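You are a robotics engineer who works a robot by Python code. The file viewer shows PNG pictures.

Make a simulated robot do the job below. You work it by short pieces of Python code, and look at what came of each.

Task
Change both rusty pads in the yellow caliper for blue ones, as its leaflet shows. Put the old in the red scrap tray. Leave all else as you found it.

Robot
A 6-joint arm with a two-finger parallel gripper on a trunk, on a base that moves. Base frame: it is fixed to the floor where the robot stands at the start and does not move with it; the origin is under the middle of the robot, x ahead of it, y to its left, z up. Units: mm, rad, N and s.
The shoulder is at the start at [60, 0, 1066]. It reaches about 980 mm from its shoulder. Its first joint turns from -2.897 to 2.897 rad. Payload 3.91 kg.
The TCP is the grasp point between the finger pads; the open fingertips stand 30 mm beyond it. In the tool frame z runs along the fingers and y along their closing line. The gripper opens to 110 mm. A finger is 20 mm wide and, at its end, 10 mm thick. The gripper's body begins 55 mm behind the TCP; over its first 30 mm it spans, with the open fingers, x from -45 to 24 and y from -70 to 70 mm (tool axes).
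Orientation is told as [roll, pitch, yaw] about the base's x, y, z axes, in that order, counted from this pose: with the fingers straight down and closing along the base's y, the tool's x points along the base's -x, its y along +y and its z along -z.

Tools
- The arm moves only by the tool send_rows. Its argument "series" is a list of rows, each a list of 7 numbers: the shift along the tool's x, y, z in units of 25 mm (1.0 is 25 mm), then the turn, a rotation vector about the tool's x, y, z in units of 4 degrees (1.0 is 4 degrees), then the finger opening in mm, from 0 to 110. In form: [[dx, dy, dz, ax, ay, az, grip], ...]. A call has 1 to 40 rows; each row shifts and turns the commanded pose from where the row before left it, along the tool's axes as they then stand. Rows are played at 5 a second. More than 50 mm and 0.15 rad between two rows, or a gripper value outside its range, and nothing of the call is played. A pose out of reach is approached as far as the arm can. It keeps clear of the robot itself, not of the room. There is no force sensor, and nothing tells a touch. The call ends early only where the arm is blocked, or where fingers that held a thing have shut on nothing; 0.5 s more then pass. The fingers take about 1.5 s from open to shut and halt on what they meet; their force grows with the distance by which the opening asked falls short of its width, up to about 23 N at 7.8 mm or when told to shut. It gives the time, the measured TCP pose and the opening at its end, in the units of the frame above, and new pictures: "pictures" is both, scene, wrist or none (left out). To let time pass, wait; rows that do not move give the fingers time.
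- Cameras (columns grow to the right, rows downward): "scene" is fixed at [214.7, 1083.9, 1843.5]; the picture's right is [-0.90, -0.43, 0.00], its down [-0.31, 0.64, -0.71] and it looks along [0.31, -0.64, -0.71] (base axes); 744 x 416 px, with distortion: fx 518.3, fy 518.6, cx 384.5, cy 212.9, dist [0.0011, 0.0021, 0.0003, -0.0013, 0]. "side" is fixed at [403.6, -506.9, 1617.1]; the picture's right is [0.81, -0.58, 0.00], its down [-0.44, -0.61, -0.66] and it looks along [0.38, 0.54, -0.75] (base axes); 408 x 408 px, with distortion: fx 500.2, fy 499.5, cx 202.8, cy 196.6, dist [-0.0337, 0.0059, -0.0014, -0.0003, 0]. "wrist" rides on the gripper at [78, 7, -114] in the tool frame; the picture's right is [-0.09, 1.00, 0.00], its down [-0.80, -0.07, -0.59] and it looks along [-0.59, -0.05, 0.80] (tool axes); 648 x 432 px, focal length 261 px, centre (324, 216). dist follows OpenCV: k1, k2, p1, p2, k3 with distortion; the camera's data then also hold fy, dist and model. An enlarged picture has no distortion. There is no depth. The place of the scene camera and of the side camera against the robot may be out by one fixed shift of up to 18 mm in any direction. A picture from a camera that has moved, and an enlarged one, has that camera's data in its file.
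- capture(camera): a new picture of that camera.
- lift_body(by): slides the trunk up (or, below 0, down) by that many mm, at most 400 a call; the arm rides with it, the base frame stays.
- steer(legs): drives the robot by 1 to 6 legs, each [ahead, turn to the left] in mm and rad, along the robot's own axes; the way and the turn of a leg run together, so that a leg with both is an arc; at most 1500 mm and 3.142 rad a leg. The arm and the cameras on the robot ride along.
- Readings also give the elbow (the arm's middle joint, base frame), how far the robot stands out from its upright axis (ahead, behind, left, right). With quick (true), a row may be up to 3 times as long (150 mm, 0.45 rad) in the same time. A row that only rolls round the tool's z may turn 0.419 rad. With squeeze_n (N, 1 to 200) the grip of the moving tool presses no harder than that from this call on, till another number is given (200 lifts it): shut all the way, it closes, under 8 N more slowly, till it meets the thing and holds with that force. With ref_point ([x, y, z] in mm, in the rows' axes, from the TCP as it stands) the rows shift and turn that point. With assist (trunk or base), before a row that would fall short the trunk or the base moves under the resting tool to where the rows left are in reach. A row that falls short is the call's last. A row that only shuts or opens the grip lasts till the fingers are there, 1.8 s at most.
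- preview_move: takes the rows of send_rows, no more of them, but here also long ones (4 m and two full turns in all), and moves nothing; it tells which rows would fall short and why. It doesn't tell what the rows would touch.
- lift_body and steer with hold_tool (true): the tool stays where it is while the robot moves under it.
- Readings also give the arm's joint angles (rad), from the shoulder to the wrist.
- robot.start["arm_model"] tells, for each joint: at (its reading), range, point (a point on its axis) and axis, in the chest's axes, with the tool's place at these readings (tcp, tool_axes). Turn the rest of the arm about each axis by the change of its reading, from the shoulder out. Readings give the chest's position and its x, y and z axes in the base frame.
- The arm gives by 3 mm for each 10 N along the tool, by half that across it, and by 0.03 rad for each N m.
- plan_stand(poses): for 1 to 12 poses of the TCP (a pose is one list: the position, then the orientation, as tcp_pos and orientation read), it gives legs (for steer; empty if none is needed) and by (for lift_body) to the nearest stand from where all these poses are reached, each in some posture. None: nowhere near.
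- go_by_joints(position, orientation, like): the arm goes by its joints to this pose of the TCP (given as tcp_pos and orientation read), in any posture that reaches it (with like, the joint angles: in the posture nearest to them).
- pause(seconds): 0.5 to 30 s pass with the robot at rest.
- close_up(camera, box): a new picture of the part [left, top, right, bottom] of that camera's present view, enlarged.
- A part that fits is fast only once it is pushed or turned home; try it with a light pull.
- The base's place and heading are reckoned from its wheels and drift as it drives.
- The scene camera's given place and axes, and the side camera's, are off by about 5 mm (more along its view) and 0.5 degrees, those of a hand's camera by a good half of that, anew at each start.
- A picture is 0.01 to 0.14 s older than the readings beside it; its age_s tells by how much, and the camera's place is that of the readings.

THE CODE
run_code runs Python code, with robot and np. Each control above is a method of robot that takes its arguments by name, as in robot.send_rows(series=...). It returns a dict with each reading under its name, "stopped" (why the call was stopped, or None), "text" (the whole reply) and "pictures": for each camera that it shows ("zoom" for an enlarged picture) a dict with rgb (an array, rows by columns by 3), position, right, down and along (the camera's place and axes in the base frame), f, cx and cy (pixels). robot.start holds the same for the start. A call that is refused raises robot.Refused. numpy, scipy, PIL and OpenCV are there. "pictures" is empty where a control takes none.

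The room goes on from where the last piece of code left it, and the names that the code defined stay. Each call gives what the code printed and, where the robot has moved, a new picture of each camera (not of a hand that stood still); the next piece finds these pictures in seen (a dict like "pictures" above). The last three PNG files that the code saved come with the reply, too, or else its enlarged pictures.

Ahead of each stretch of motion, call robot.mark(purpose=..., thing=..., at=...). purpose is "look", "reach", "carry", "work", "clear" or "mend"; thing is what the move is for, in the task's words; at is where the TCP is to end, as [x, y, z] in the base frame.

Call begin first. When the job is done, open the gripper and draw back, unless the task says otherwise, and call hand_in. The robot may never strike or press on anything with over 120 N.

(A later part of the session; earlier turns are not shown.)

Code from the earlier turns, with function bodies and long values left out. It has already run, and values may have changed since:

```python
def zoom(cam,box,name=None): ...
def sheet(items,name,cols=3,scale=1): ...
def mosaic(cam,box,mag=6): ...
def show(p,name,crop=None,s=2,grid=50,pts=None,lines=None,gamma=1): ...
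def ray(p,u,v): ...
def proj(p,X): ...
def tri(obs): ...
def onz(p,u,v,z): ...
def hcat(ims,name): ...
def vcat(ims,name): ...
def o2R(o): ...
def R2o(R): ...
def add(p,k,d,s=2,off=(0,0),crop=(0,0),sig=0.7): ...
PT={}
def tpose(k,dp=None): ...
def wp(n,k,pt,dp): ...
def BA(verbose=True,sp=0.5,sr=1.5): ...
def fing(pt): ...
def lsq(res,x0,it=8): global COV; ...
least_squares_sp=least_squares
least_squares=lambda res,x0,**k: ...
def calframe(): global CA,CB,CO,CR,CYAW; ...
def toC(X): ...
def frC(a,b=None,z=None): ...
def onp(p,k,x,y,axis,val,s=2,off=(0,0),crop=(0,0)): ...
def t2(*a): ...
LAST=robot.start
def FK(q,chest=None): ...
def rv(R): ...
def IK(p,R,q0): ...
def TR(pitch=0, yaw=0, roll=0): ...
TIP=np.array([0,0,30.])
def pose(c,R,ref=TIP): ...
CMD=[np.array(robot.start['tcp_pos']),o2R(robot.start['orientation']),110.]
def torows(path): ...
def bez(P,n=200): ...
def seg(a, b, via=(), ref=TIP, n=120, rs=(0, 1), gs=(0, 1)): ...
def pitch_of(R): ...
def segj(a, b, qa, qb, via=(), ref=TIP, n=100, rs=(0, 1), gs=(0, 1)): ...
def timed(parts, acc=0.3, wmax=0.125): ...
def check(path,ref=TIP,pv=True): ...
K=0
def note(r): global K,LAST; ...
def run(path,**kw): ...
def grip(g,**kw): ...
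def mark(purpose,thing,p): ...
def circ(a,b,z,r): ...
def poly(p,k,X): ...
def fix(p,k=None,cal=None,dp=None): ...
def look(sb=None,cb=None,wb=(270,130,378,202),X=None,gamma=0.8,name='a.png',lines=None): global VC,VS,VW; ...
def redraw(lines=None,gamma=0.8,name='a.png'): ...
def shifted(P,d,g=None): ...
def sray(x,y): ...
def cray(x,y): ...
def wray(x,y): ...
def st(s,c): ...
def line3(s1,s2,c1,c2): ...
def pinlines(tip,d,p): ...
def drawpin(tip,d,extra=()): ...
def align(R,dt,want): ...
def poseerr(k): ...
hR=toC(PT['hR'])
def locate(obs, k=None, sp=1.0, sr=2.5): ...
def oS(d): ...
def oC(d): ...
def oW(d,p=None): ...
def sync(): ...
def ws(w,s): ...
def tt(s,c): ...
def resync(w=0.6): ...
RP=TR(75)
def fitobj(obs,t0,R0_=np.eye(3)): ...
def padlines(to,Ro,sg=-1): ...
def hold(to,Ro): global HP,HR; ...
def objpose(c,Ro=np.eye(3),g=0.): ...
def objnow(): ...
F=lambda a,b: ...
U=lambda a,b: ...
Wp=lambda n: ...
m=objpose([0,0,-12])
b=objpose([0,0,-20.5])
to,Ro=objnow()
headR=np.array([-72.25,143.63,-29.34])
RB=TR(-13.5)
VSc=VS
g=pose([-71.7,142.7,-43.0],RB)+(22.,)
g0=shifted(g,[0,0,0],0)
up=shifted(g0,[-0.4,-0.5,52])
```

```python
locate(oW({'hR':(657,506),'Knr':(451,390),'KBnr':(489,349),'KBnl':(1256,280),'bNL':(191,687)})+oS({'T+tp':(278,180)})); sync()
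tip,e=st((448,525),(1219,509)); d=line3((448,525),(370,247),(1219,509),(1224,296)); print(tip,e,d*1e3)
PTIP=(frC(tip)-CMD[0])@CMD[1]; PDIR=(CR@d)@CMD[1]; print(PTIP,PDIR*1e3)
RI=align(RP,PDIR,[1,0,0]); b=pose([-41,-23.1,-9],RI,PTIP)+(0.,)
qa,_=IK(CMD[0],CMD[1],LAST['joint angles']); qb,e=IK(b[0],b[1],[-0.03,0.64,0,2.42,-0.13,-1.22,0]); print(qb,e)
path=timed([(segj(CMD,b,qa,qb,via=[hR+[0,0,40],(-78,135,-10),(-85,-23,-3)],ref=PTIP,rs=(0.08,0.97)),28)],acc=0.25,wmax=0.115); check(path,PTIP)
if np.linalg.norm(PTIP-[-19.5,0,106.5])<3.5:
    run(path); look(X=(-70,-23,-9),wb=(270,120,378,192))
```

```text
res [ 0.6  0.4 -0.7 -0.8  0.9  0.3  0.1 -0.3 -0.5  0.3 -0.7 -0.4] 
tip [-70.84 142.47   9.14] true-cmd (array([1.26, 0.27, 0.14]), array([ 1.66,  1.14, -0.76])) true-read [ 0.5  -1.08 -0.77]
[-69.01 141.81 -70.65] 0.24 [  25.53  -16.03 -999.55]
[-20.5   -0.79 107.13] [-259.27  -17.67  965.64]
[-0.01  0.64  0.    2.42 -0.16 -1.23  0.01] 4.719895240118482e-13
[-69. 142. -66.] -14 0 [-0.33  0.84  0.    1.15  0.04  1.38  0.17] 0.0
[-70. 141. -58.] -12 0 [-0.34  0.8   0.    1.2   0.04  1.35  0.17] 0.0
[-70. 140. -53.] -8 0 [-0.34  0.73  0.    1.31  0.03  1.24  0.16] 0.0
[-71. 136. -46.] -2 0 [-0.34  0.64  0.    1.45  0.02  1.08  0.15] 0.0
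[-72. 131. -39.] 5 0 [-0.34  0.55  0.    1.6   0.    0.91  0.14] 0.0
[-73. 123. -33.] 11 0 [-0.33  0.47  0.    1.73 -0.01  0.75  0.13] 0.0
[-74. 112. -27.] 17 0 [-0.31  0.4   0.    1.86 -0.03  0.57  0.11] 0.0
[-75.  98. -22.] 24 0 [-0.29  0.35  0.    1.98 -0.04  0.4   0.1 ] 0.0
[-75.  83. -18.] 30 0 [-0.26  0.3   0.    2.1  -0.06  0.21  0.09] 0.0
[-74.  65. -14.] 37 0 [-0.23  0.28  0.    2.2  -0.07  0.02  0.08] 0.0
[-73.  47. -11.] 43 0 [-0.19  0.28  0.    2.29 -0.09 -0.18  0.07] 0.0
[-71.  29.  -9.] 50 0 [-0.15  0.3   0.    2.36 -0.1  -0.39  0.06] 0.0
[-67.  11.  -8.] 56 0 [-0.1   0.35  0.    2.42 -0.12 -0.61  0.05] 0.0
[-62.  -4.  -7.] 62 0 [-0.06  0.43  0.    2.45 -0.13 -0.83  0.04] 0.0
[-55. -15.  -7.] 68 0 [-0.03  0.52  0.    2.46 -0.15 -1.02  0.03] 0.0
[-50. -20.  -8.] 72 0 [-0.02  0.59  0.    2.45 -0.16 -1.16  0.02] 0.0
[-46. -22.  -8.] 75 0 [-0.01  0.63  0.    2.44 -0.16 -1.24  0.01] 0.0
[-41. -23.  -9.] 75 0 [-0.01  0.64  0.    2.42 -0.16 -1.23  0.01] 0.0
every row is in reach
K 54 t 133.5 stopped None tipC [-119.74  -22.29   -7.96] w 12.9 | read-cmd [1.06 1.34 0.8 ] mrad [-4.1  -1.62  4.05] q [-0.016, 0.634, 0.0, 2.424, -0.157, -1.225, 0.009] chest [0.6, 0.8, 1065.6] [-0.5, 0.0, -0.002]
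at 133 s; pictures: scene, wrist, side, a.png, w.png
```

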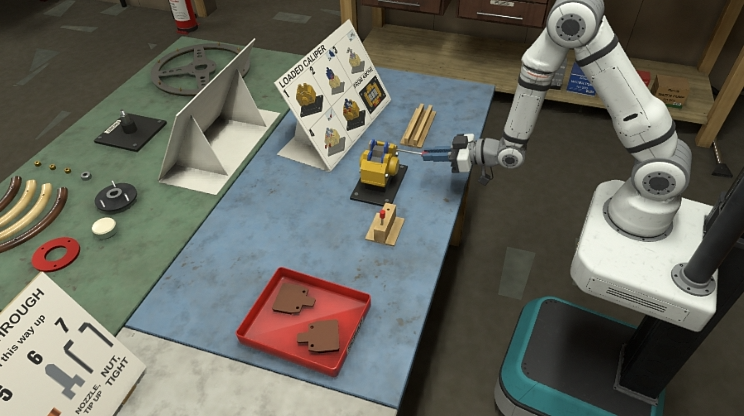

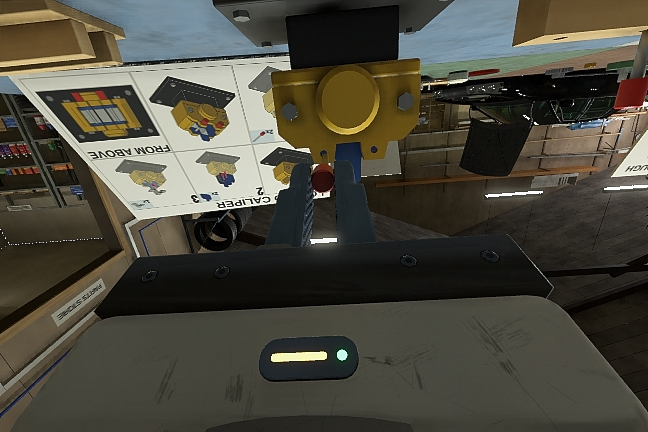

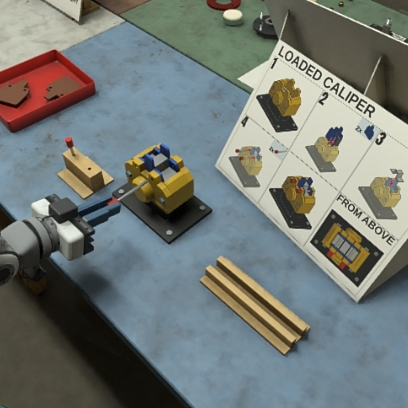

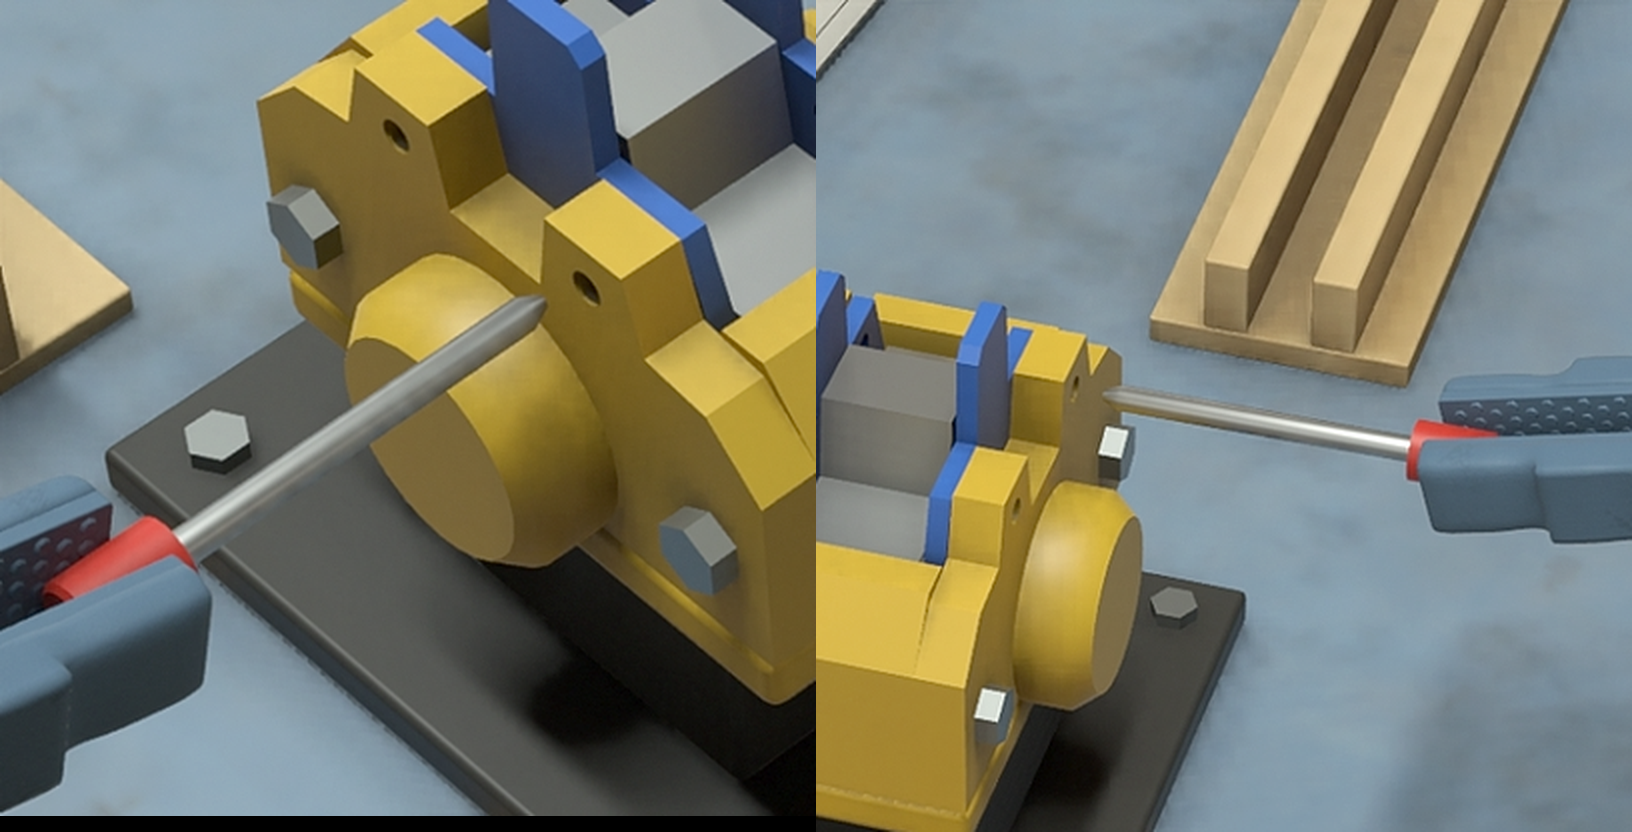

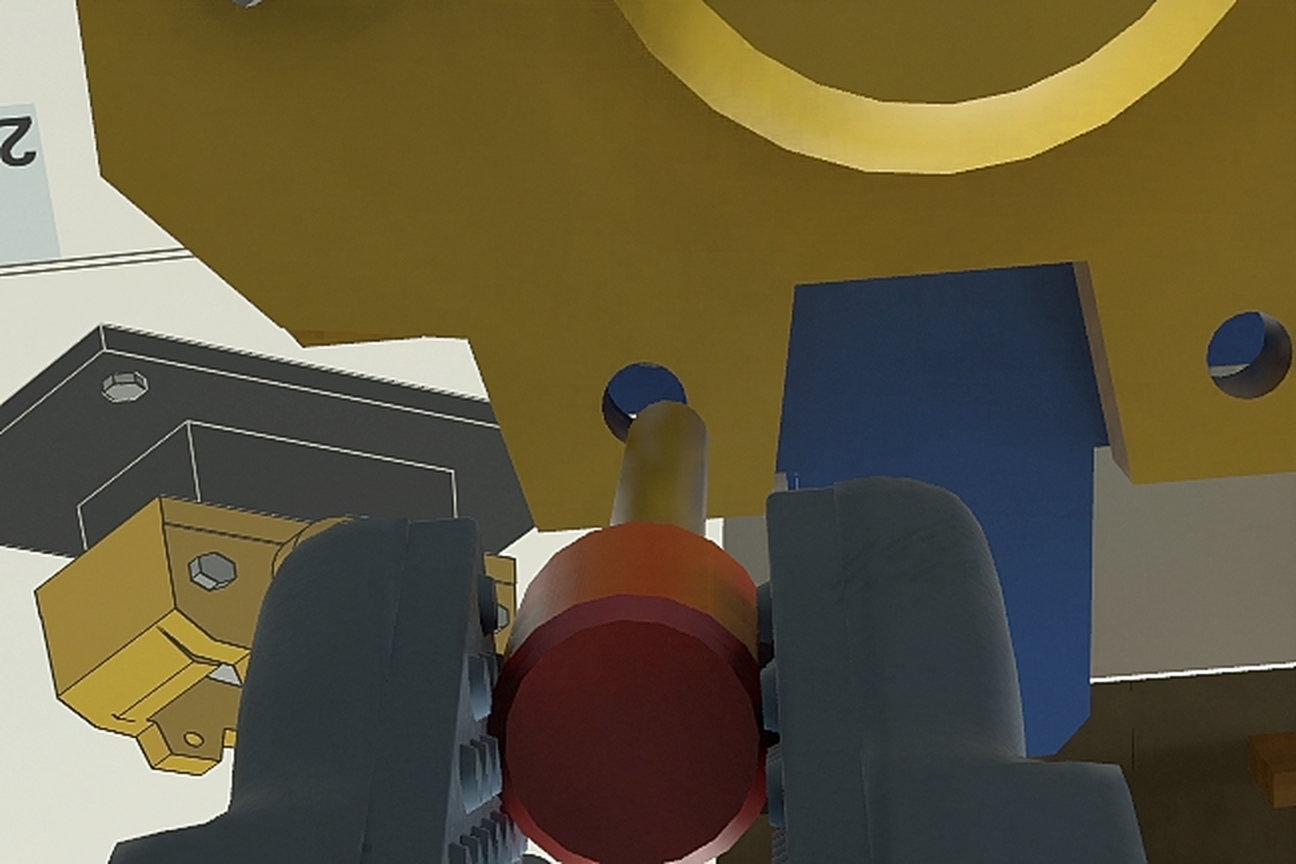

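```python
from scipy.ndimage import map_coordinates
locate(oW({'WsR':(101,177),'NRnr':(537,531),'NLnr':(1133,484)})+oS({'T+tm':(112,503)})+oC({'T-tm':(1438,402)}))
holeR=onp(VW,K,644,405,0,-34.53); holeL=onp(VW,K,1249,355,0,-34.53); print('holes by wrist',holeR,holeL)
def fitpin(tip,d,s0=9,s1=66,wr=(),rad=2.9):
    x=np.array([tip[1],tip[2],d[1]/d[0]*1e3,d[2]/d[0]*1e3,rad])
    ax=lambda x:(frC([tip[0],x[0],x[1]]),CR@(np.array([1,x[2]*1e-3,x[3]*1e-3])/np.linalg.norm([1,x[2]*1e-3,x[3]*1e-3])))
    for it in range(2):
        t,dw=ax(x); rays=[]
        for p in(VS,VC):
            q=fix(p); im=p['rgb'].astype(float); n=np.cross(dw,t-q['position']); n/=np.linalg.norm(n)
            for s in np.arange(s0,s1,2.):
                for sg in(1,-1):
                    c=proj(q,t-s*dw+sg*x[4]*n); nn=proj(q,t-s*dw+sg*(x[4]+1)*n)-c; nn/=np.linalg.norm(nn); tt_=np.array([-nn[1],nn[0]]); o=np.arange(-2.5,3.01,0.25)
                    prof=lambda o:np.mean([np.stack([map_coordinates(im[...,ch],[c[1]+o*nn[1]+k*tt_[1],c[0]+o*nn[0]+k*tt_[0]],order=1) for ch in range(3)],1) for k in(-2,-1,0,1,2)],0)
                    gv=prof(o+.6)-prof(o-.6); gv=gv-0.7*gv.mean(1,keepdims=True); g=np.linalg.norm(gv,axis=1); i=g.argmax()
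                    if g[i]>9 and 0<i<len(o)-1: rays.append(ray(q,*(c+o[i]*nn))+(0.12,))
        for xy in wr: rays.append(ray(*wray(*xy))+(0.1,))
        def res(x):
            t,dw=ax(x); return np.array([(abs((o-t)@np.cross(dw,r))/np.linalg.norm(np.cross(dw,r))-x[4])/sg for o,r,sg in rays])
        s=least_squares_sp(res,x,loss='cauchy'); x=s.x
    print('pin',tip[0],x,len(rays),np.median(np.abs(s.fun)),s.fun[len(rays)-len(wr):]); t,dw=ax(x); return toC(t),dw@CR
tip,e=st((544,301),(1104,395)); d=line3((544,301),(190,544),(1104,395),(1408,447)); print(tip,e,d*1e3)
tip,d=fitpin(tip,d); 
print('wrist says cone foot',onp(VW,K,665,443,0,tip[0]-6),'head end',onp(VW,K,632,747,0,tip[0]-93),'fixed say',tip-6*d,tip-93*d)
drawpin(tip,d,[circ(-34.53,holeR[1],holeR[2],3.2)])
```

```text
res [-0.2 -0.3  1.1  0.2 -0.9  0.1  0.2  0.  -0.4 -0.1] 
tip [-121.08  -22.67   -7.86] true-cmd (array([-0.26,  1.05,  0.94]), array([-3.67, -1.72,  3.24])) true-read [-1.33 -0.36  0.1 ]
holes by wrist [-34.53 -22.96  -9.  ] [-34.53  23.15  -9.06]
[-41.85 -21.32  -7.71] 0.23 [999.72  22.38  -7.12]
pin -41.849652555921374 [-21.07  -7.51  23.09   0.22   3.01] 83 0.4073326421971779 []
wrist says cone foot [-47.85 -21.41  -8.12] head end [-134.85  -22.91   -7.96] fixed say [-47.85 -21.21  -7.51] [-134.82  -23.22   -7.53]
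at 133 s; pictures: a.png, w.png
```

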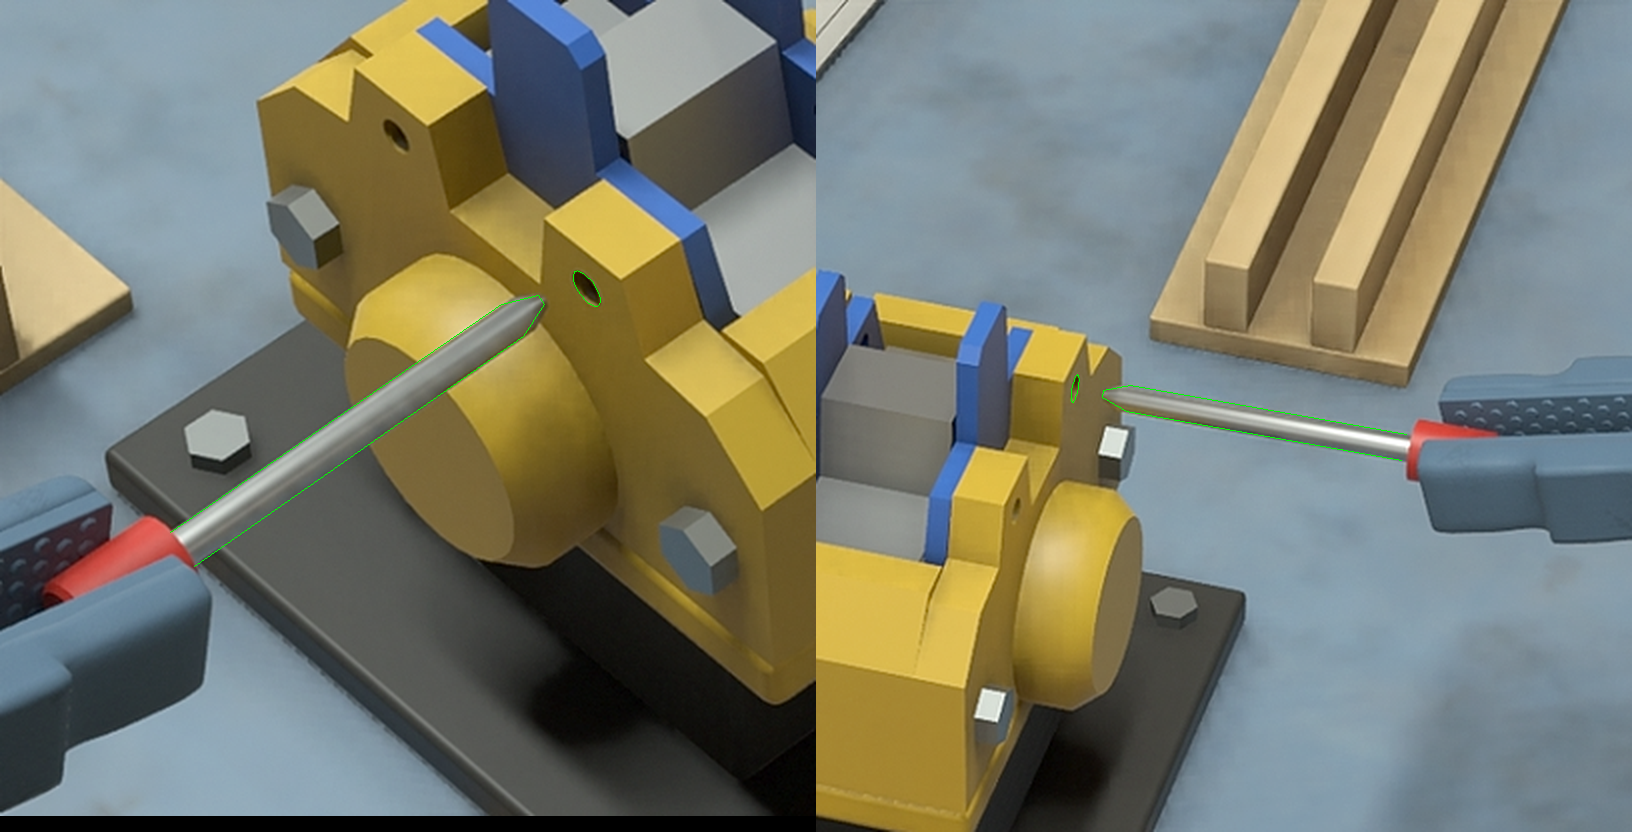

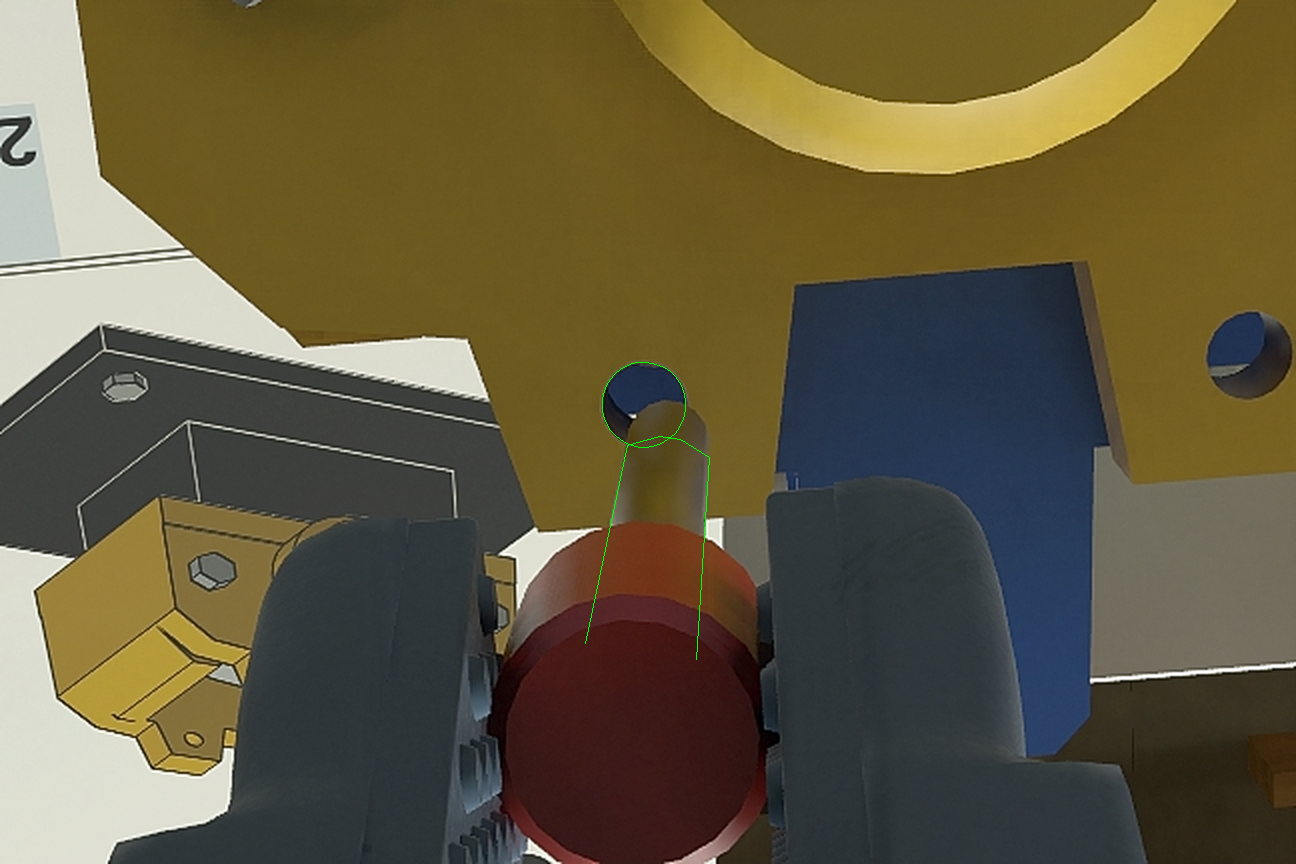

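```python
sync()
tip=np.array([-41.85,-21.22,-7.9]); d=np.array([1,0.019,-0.001]); d/=np.linalg.norm(d)
PTIP=(frC(tip)-CMD[0])@CMD[1]; PDIR=(CR@d)@CMD[1]; print(PTIP,PDIR*1e3)
RI=align(RP,PDIR,[1,0,0]); pinpose=lambda a,b,z=-9.0:pose([a,b,z],RI,PTIP)+(0.,)
m=pinpose(-37,-23); b=pinpose(-32,-23)
run(timed([(seg(CMD,m),3),(seg(m,b),3)],acc=0.1))
look(X=(-70,-23,-9),wb=(270,120,378,192))
```

```text
[-20.38  -0.21 106.57] [-256.74   -1.91  966.48]
K 55 t 134.7 stopped None tipC [-112.49  -22.05   -8.31] w 12.9 | read-cmd [-1.28  0.92  0.61] mrad [-2.02 -3.87 -0.46] q [-0.031, 0.648, 0.0, 2.398, -0.127, -1.22, 0.01] chest [0.4, 0.6, 1065.6] [-0.5, 0.0, -0.002]
at 135 s; pictures: scene, wrist, side, a.png, w.png
```

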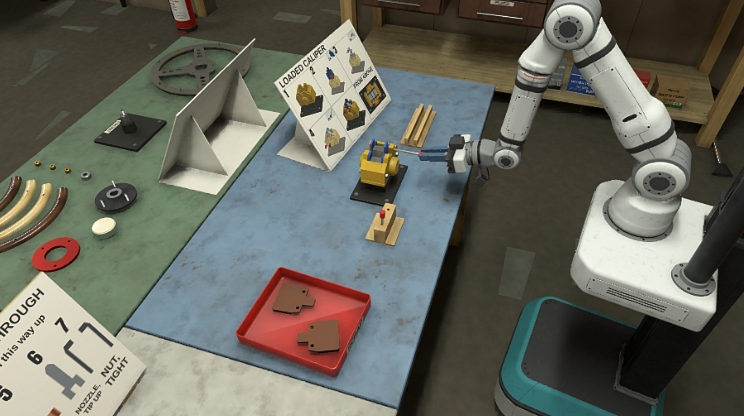

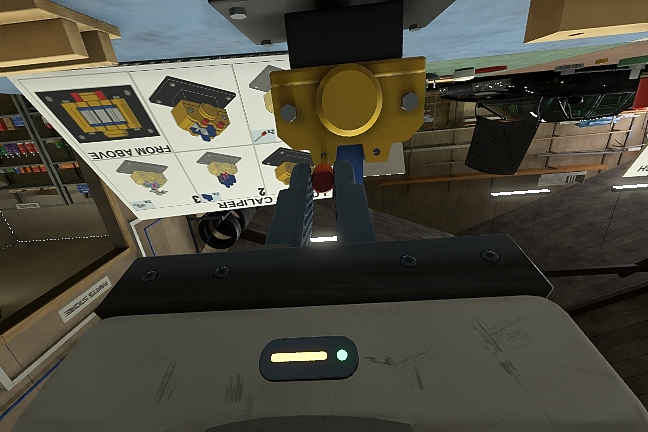

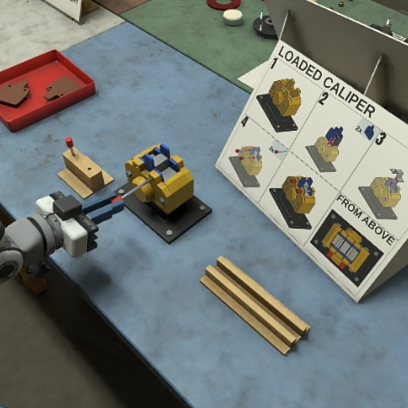

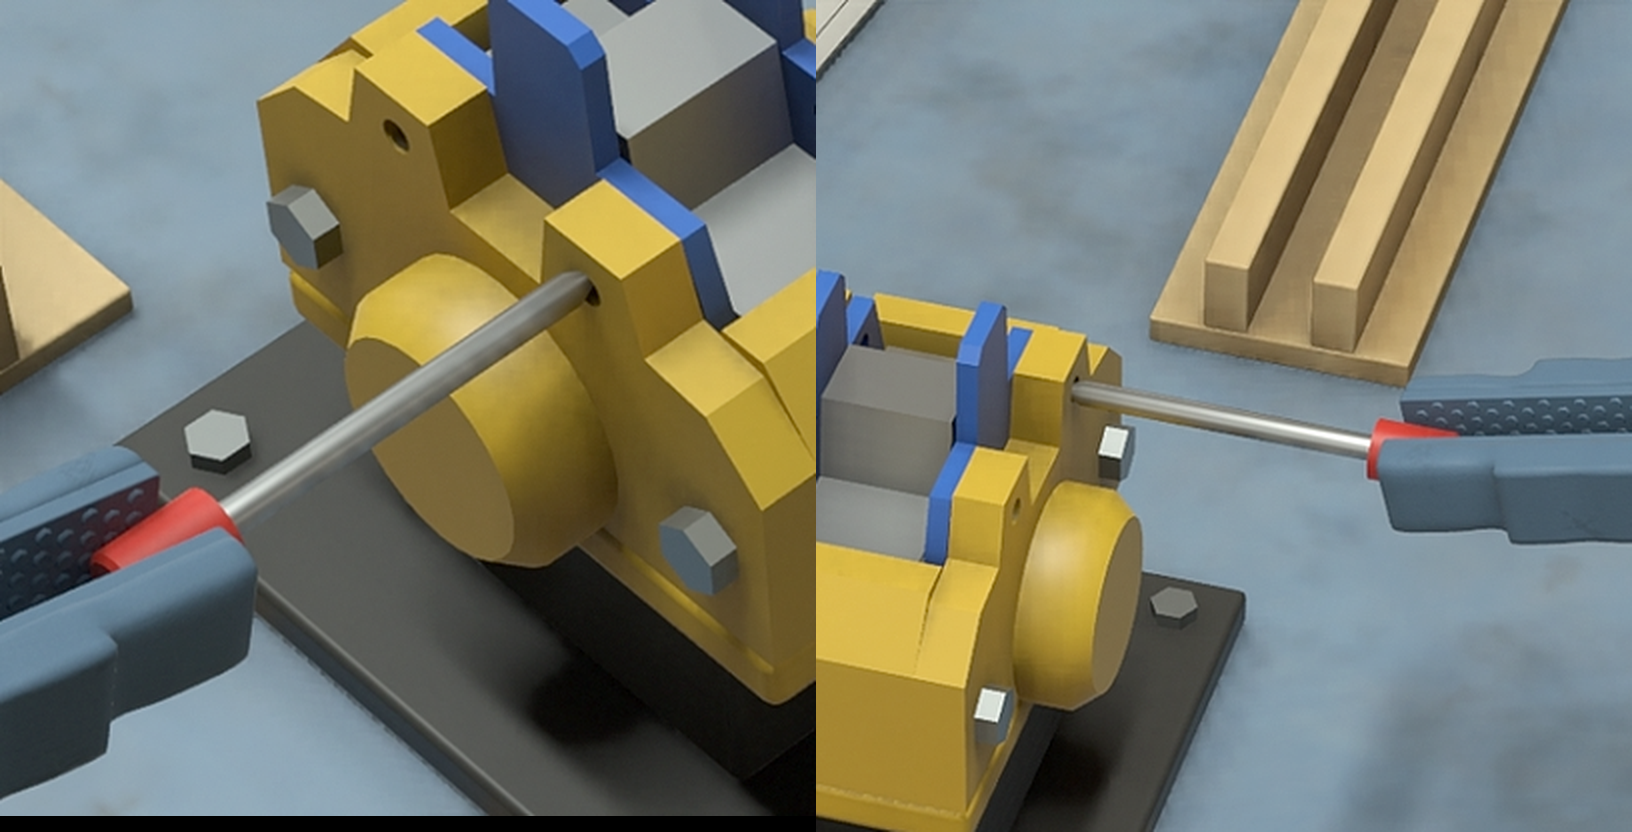

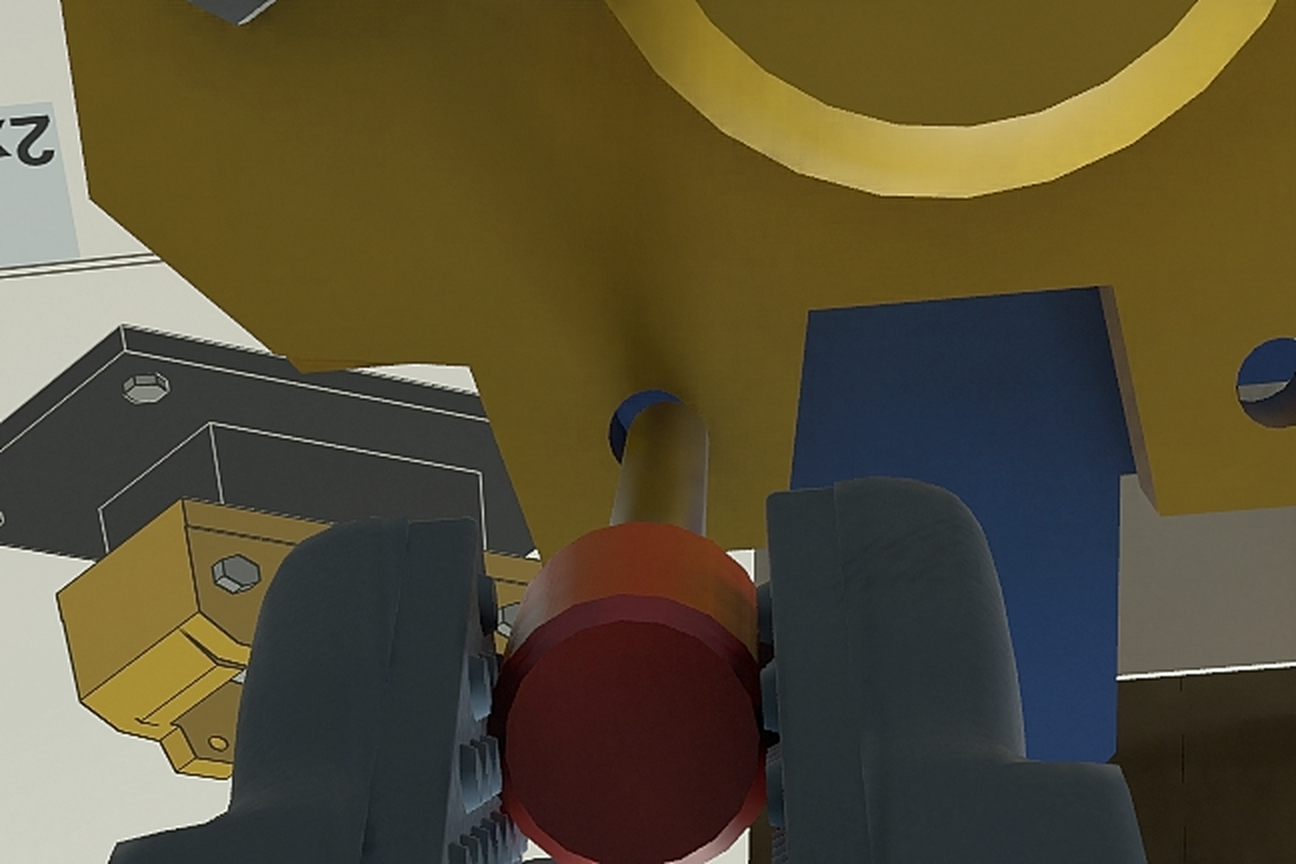

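```python
print(CMD, K, PTIP, PDIR, TIP)
print({k:np.round(v,1) for k,v in PT.items()})
look(X=np.array([-40,-23,-9.]))
```

```text
[array([600.81,  40.18, 945.39]), array([[-0.25, -0.15,  0.95],
       [-0.04,  0.99,  0.15],
       [-0.97, -0.  , -0.26]]), np.float64(0.0)] 55 [-20.38  -0.21 106.57] [-0.26 -0.    0.97] [ 0.  0. 30.]
{'bFL': array([769.3, 165.4, 833.6]), 'T+tp': array([ 9.7,  0.8, 30.1]), 'T+sp': array([  5.5,  17. , -49.8]), 'T-tp': array([ 9.7, -0.9, 30.1]), 'T-sp': array([  5.5, -17. , -49.8]), 'T+tm': array([-9.7,  0.8, 30.1]), 'T+sm': array([ -5.5,  17. , -49.8]), 'T-tm': array([-9.7, -0.8, 30.1]), 'T-sm': array([ -5.5, -17. , -49.8]), 'Al': array([ 732.1, -135.9,  886. ]), 'Ar': array([ 739.2, -181.4,  886. ]), 'Bl': array([ 747.4, -234.8,  886. ]), 'Br': array([ 754.6, -280.2,  886. ]), 'FLfl': array([765.1, 121.1, 946.8]), 'FLfr': array([767.8, 103.3, 946.7]), 'FLnl': array([753.3, 119.1, 946.8]), 'FLnr': array([756.1, 101.5, 946.7]), 'FRfl': array([772.2,  75.6, 946.7]), 'FRfr': array([774.9,  57.9, 946.7]), 'FRnl': array([760.4,  73.9, 946.7]), 'FRnr': array([763. ,  56. , 946.7]), 'KBnl': array([618.1, 288.6, 825.5]), 'KBnr': array([633.6, 190.2, 825.5]), 'Kfl': array([647.6, 293.3, 869.6]), 'Kfr': array([663.1, 194.5, 869.6]), 'Knl': array([618.1, 288.6, 869.6]), 'Knr': array([633.5, 189.7, 869.6]), 'NLfl': array([708.8, 112.4, 946.7]), 'NLfr': array([711.6,  94.5, 946.8]), 'NLnl': array([696.9, 110.6, 946.7]), 'NLnr': array([699.6,  92.9, 946.7]), 'NRfl': array([715.9,  67. , 946.7]), 'NRfr': array([718.6,  49.2, 946.7]), 'NRnl': array([703.9,  65.3, 946.7]), 'NRnr': array([706.6,  47.5, 946.7]), 'Rnl': array([ 691.3, -115.3,  826.7]), 'Rnr': array([ 722. , -312.2,  826.7]), 'bFR': array([791.9,  17.1, 833.6]), 'bNL': array([679.9, 151.5, 833.6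]), 'bNR': array([702.9,   3.4, 833.6]), 'hL': array([636.2, 269.2, 869.6]), 'hR': array([644.9, 213.9, 869.6]), 'pinL0': array([679.3,  99. , 937.7]), 'pinR0': array([686.5,  53.3, 937.7]), 'spfl': array([749.4,  96.5, 948.4]), 'spfr': array([752.8,  76.6, 948.2]), 'Tb1': array([-23.4,  46. , -64.4]), 'Tb2': array([-23.4,  25.1, -64.4]), 'Tb3': array([-23.3, -25.1, -64.4]), 'Tb4': array([-23.4, -46. , -64.4]), 'WbR': array([711.9,  17.8, 880. ]), 'WsL': array([692.3, 140.3, 917.8]), 'WsR': array([711.6,  17.7, 917.8]), 'sbR': array([704.4,  29.8, 900.1])}
at 135 s; pictures: a.png, w.png
```

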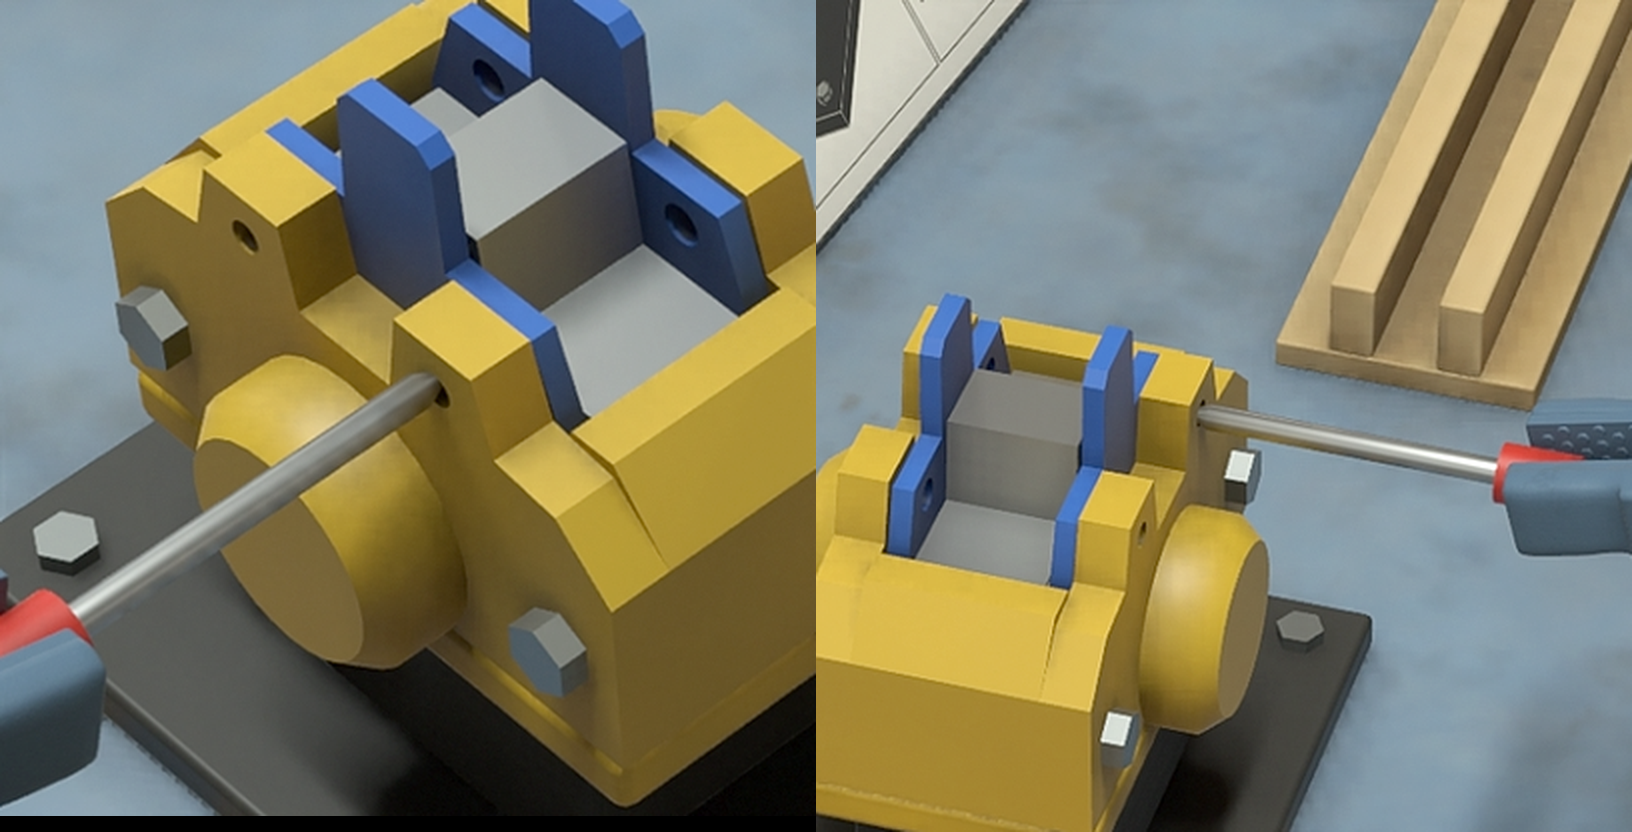

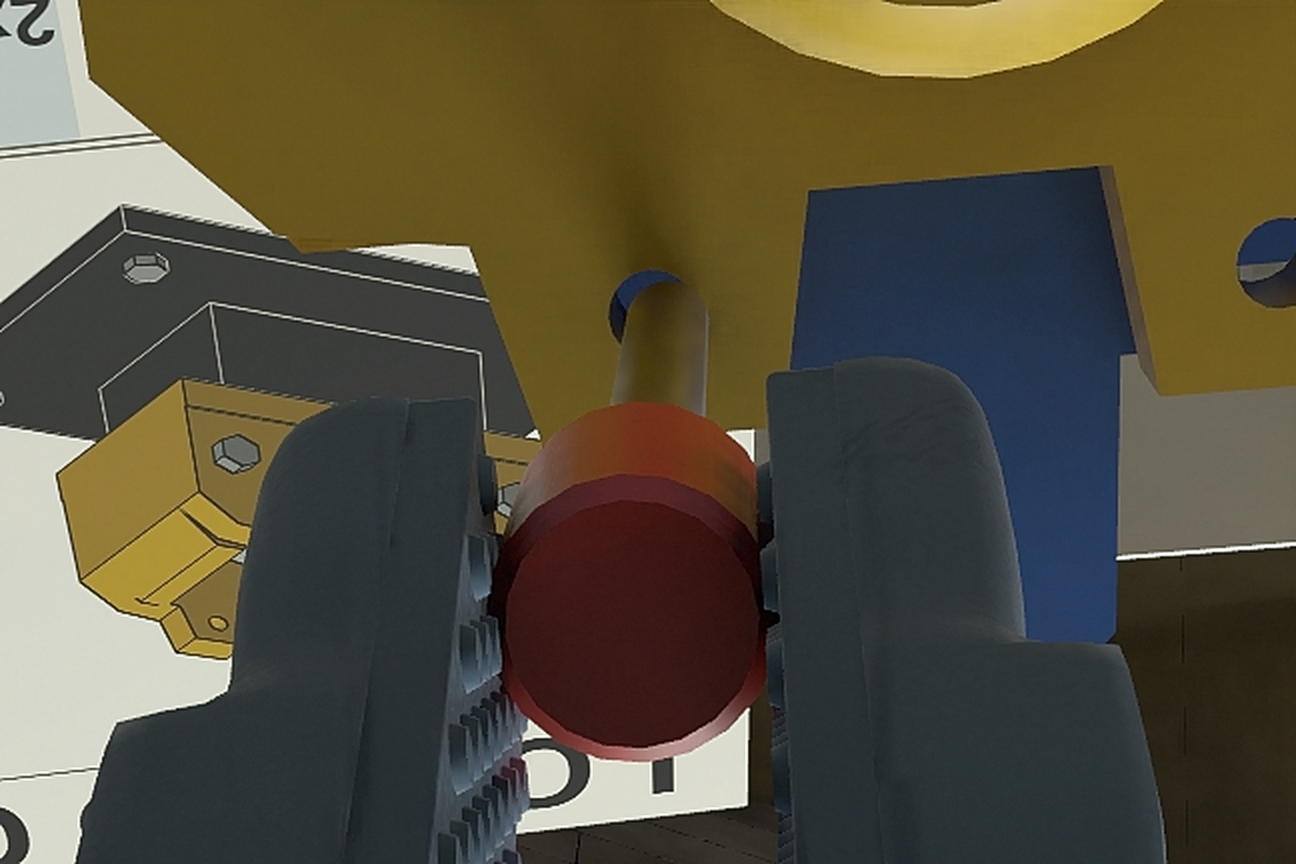

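```python
look(X=np.array([-62,-23,-9.]),wb=(225,100,405,220))
print(LAST['text'])
```

```text
time: 134.7
tcp_pos: [599.4, 40.9, 946.0]
orientation: [-0.008, -1.315, 0.162]
width: 12.9
joint angles: [-0.031, 0.648, 0.0, 2.398, -0.127, -1.22, 0.01]
elbow: [331.2, 11.0, 1363.6]
joints allow a turn about the tool's z of: [2.967, -2.967]
trunk travel left (down, up): [-491.0, 119.0]
robot x, y, heading: [-0.5, 0.0, -0.002]
stands out: [634.0, 260.0, 263.0, 263.0]
chest position: [0.4, 0.6, 1065.6]
chest axes: [[1.0, 0.0, -0.0002], [0.0, 1.0, 0.0], [0.0002, 0.0, 1.0]]
at 135 s; pictures: a.png, w.png
```

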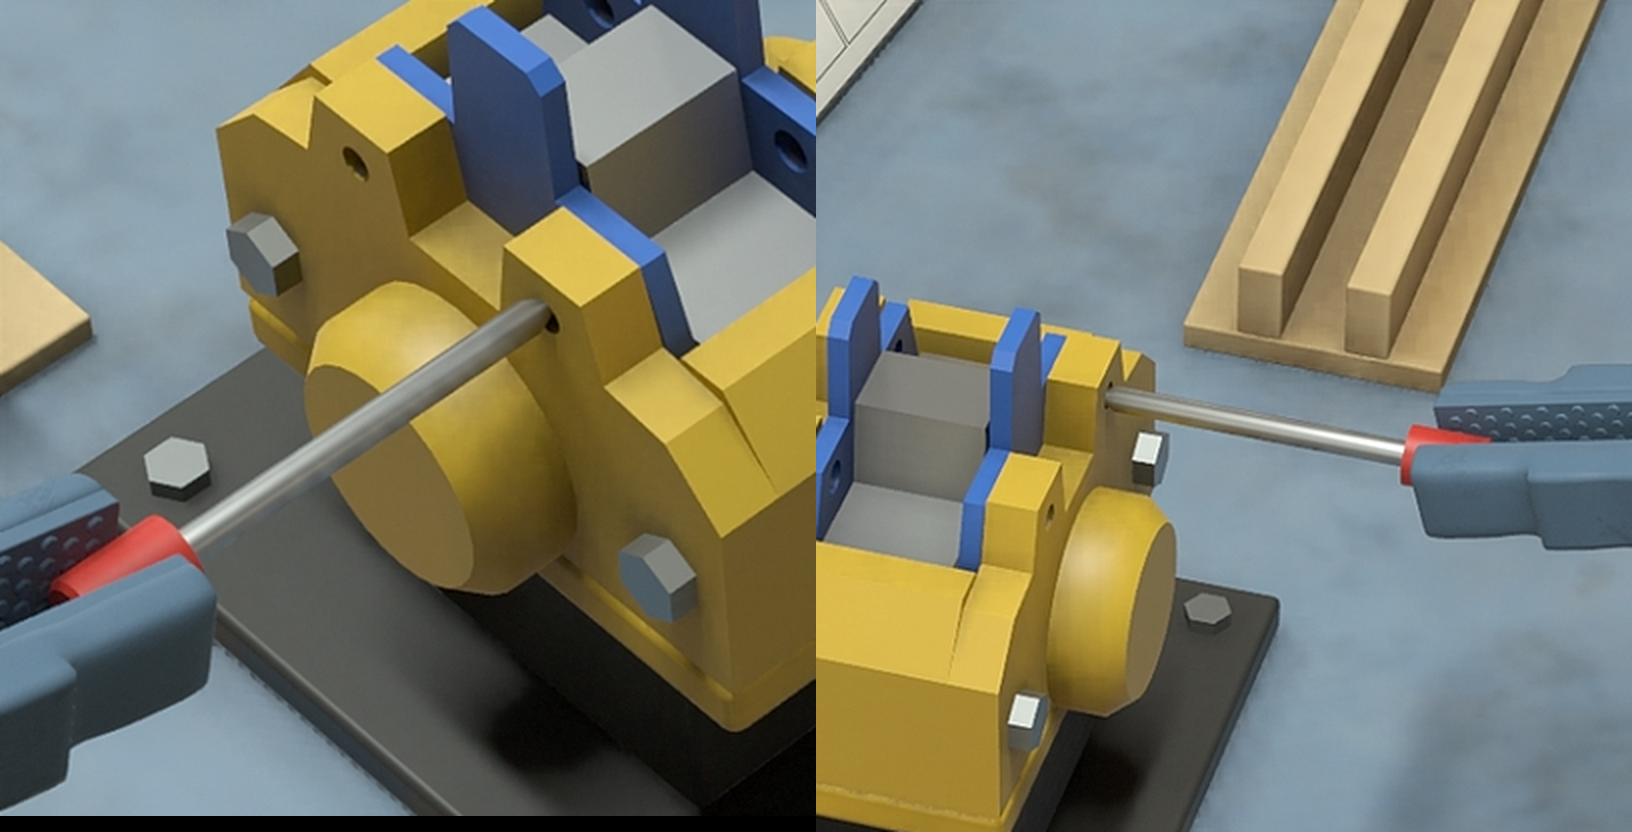

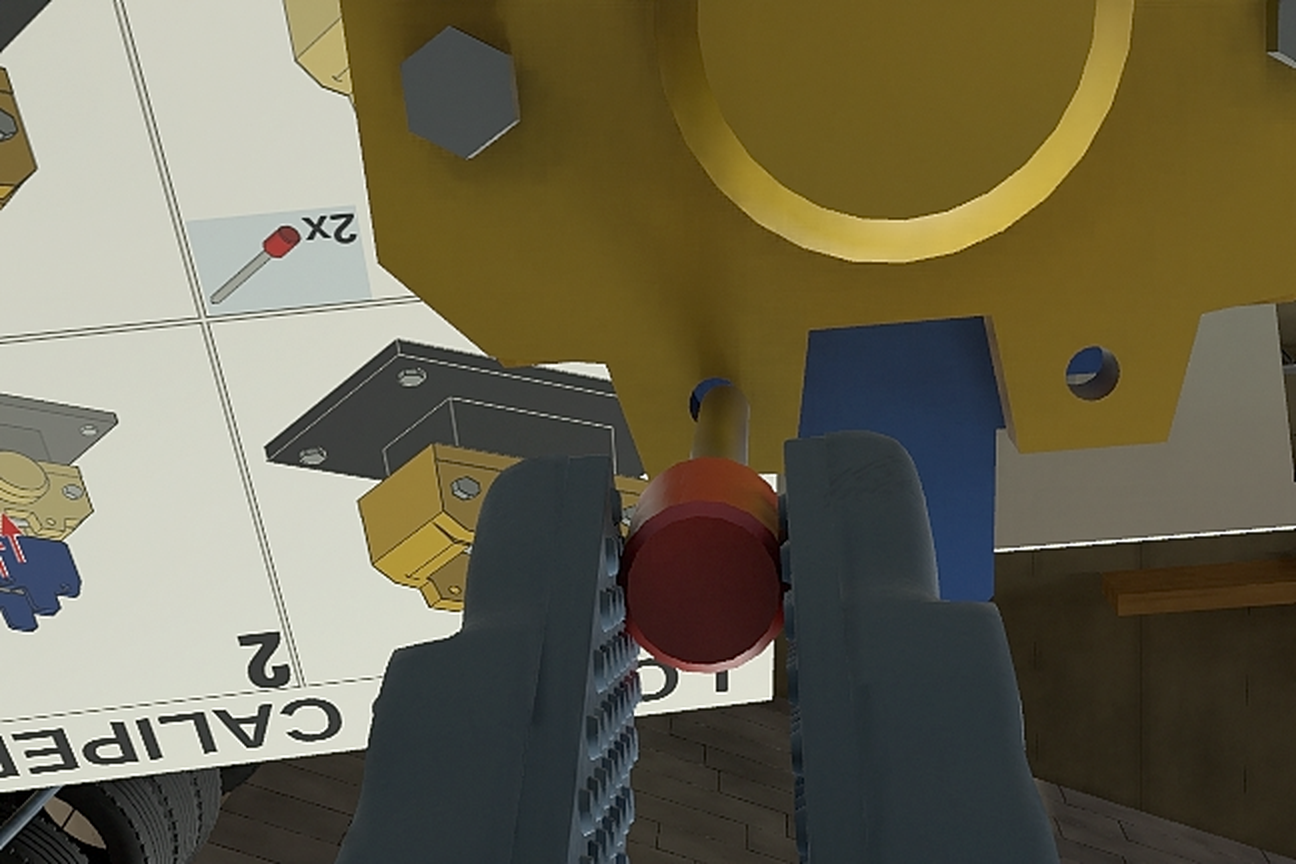

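```python
locate(oW({'WsR':(379,262),'NLnr':(1018,452),'NLnl':(1167,440),'NRnr':(649,478)}))
t,R=tpose(K); print('pin tip',toC(t+R@PTIP),'dir',(R@PDIR)@CR*1000)
tp,dd=fitpin(toC(t+R@PTIP),(R@PDIR)@CR); print(tp,dd*1000)
print('cmd tip',toC(CMD[0]+CMD[1]@PTIP),(CMD[1]@PDIR)@CR*1000)
```

```text
res [-0.2 -0.9  0.5 -0.4 -1.1  0.   0.8  1.2] 
tip [-112.21  -21.75   -8.76] true-cmd (array([-0.97,  1.19,  0.28]), array([-1.71, -3.6 , -0.59])) true-read [ 0.29  0.3  -0.44]
pin tip [-32.97 -21.86  -8.44] dir [999.99  -0.59   3.6 ]
pin -32.969425098506385 [-21.47  -8.41   7.8    5.78   2.99] 82 0.24679336983073527 []
[-32.97 -21.47  -8.41] [999.95   7.8    5.78]
cmd tip [-32. -23.  -9.] [1000.    0.   -0.]
at 135 s; pictures: none, as the robot has not moved
```

```python
sync()
A=pinpose(-31.8,-23.25,-9.0); B=pinpose(4,-23.1,-9.0)
mark('work','right pin',B[0])
path=timed([(seg(tuple(CMD),A),1.0),(seg(A,pinpose(-26,-23.2)),2.5),(seg(pinpose(-26,-23.2),B),5)],acc=0.05)
check(path,PTIP,pv=False)
r=run(path); print(r['text'])
look(X=np.array([-35,-23,-9.]),wb=(215,110,431,254))
```

```text
[-33. -22.  -9.] 75 0 [-0.03  0.65  0.    2.4  -0.13 -1.22  0.01] 0.0
[-32. -23.  -9.] 75 0 [-0.03  0.65  0.    2.4  -0.13 -1.21  0.01] 0.0
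[-31. -23.  -9.] 75 0 [-0.03  0.65  0.    2.39 -0.13 -1.21  0.01] 0.0
[-28. -23.  -9.] 75 0 [-0.03  0.65  0.    2.39 -0.13 -1.21  0.01] 0.0
[-26. -23.  -9.] 75 0 [-0.03  0.65  0.    2.38 -0.13 -1.2   0.02] 0.0
[-23. -23.  -9.] 75 0 [-0.03  0.65  0.    2.37 -0.13 -1.19  0.02] 0.0
[-18. -23.  -9.] 75 0 [-0.03  0.65  0.    2.36 -0.13 -1.18  0.02] 0.0
[-13. -23.  -9.] 75 0 [-0.03  0.66  0.    2.34 -0.13 -1.17  0.02] 0.0
[ -9. -23.  -9.] 75 0 [-0.03  0.66  0.    2.33 -0.13 -1.16  0.02] 0.0
[ -4. -23.  -9.] 75 0 [-0.04  0.66  0.    2.32 -0.13 -1.15  0.02] 0.0
[  0. -23.  -9.] 75 0 [-0.04  0.67  0.    2.3  -0.13 -1.14  0.02] 0.0
[  3. -23.  -9.] 75 0 [-0.04  0.67  0.    2.3  -0.12 -1.14  0.02] 0.0
[  4. -23.  -9.] 75 0 [-0.04  0.67  0.    2.29 -0.12 -1.14  0.02] 0.0
K 56 t 137.7 stopped None tipC [-76.77 -22.98  -8.71] w 12.9 | read-cmd [-1.43 -0.05  0.71] mrad [ 4.54 13.12  2.68] q [-0.033, 0.665, 0.0, 2.295, -0.136, -1.119, 0.031] chest [-0.0, 0.8, 1065.6] [-0.5, 0.0, -0.002]
time: 137.7
tcp_pos: [635.0, 45.3, 946.1]
orientation: [0.017, -1.298, 0.141]
width: 12.9
joint angles: [-0.033, 0.665, 0.0, 2.295, -0.136, -1.119, 0.031]
elbow: [334.7, 8.2, 1359.0]
joints allow a turn about the tool's z of: [2.967, -2.967]
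trunk travel left (down, up): [-491.0, 119.0]
robot x, y, heading: [-0.5, 0.0, -0.002]
stands out: [669.0, 260.0, 263.0, 263.0]
chest position: [-0.0, 0.8, 1065.6]
chest axes: [[1.0, 0.0, 0.0002], [0.0, 1.0, -0.0002], [-0.0002, 0.0002, 1.0]]
at 138 s; pictures: scene, wrist, side, a.png, w.png
```

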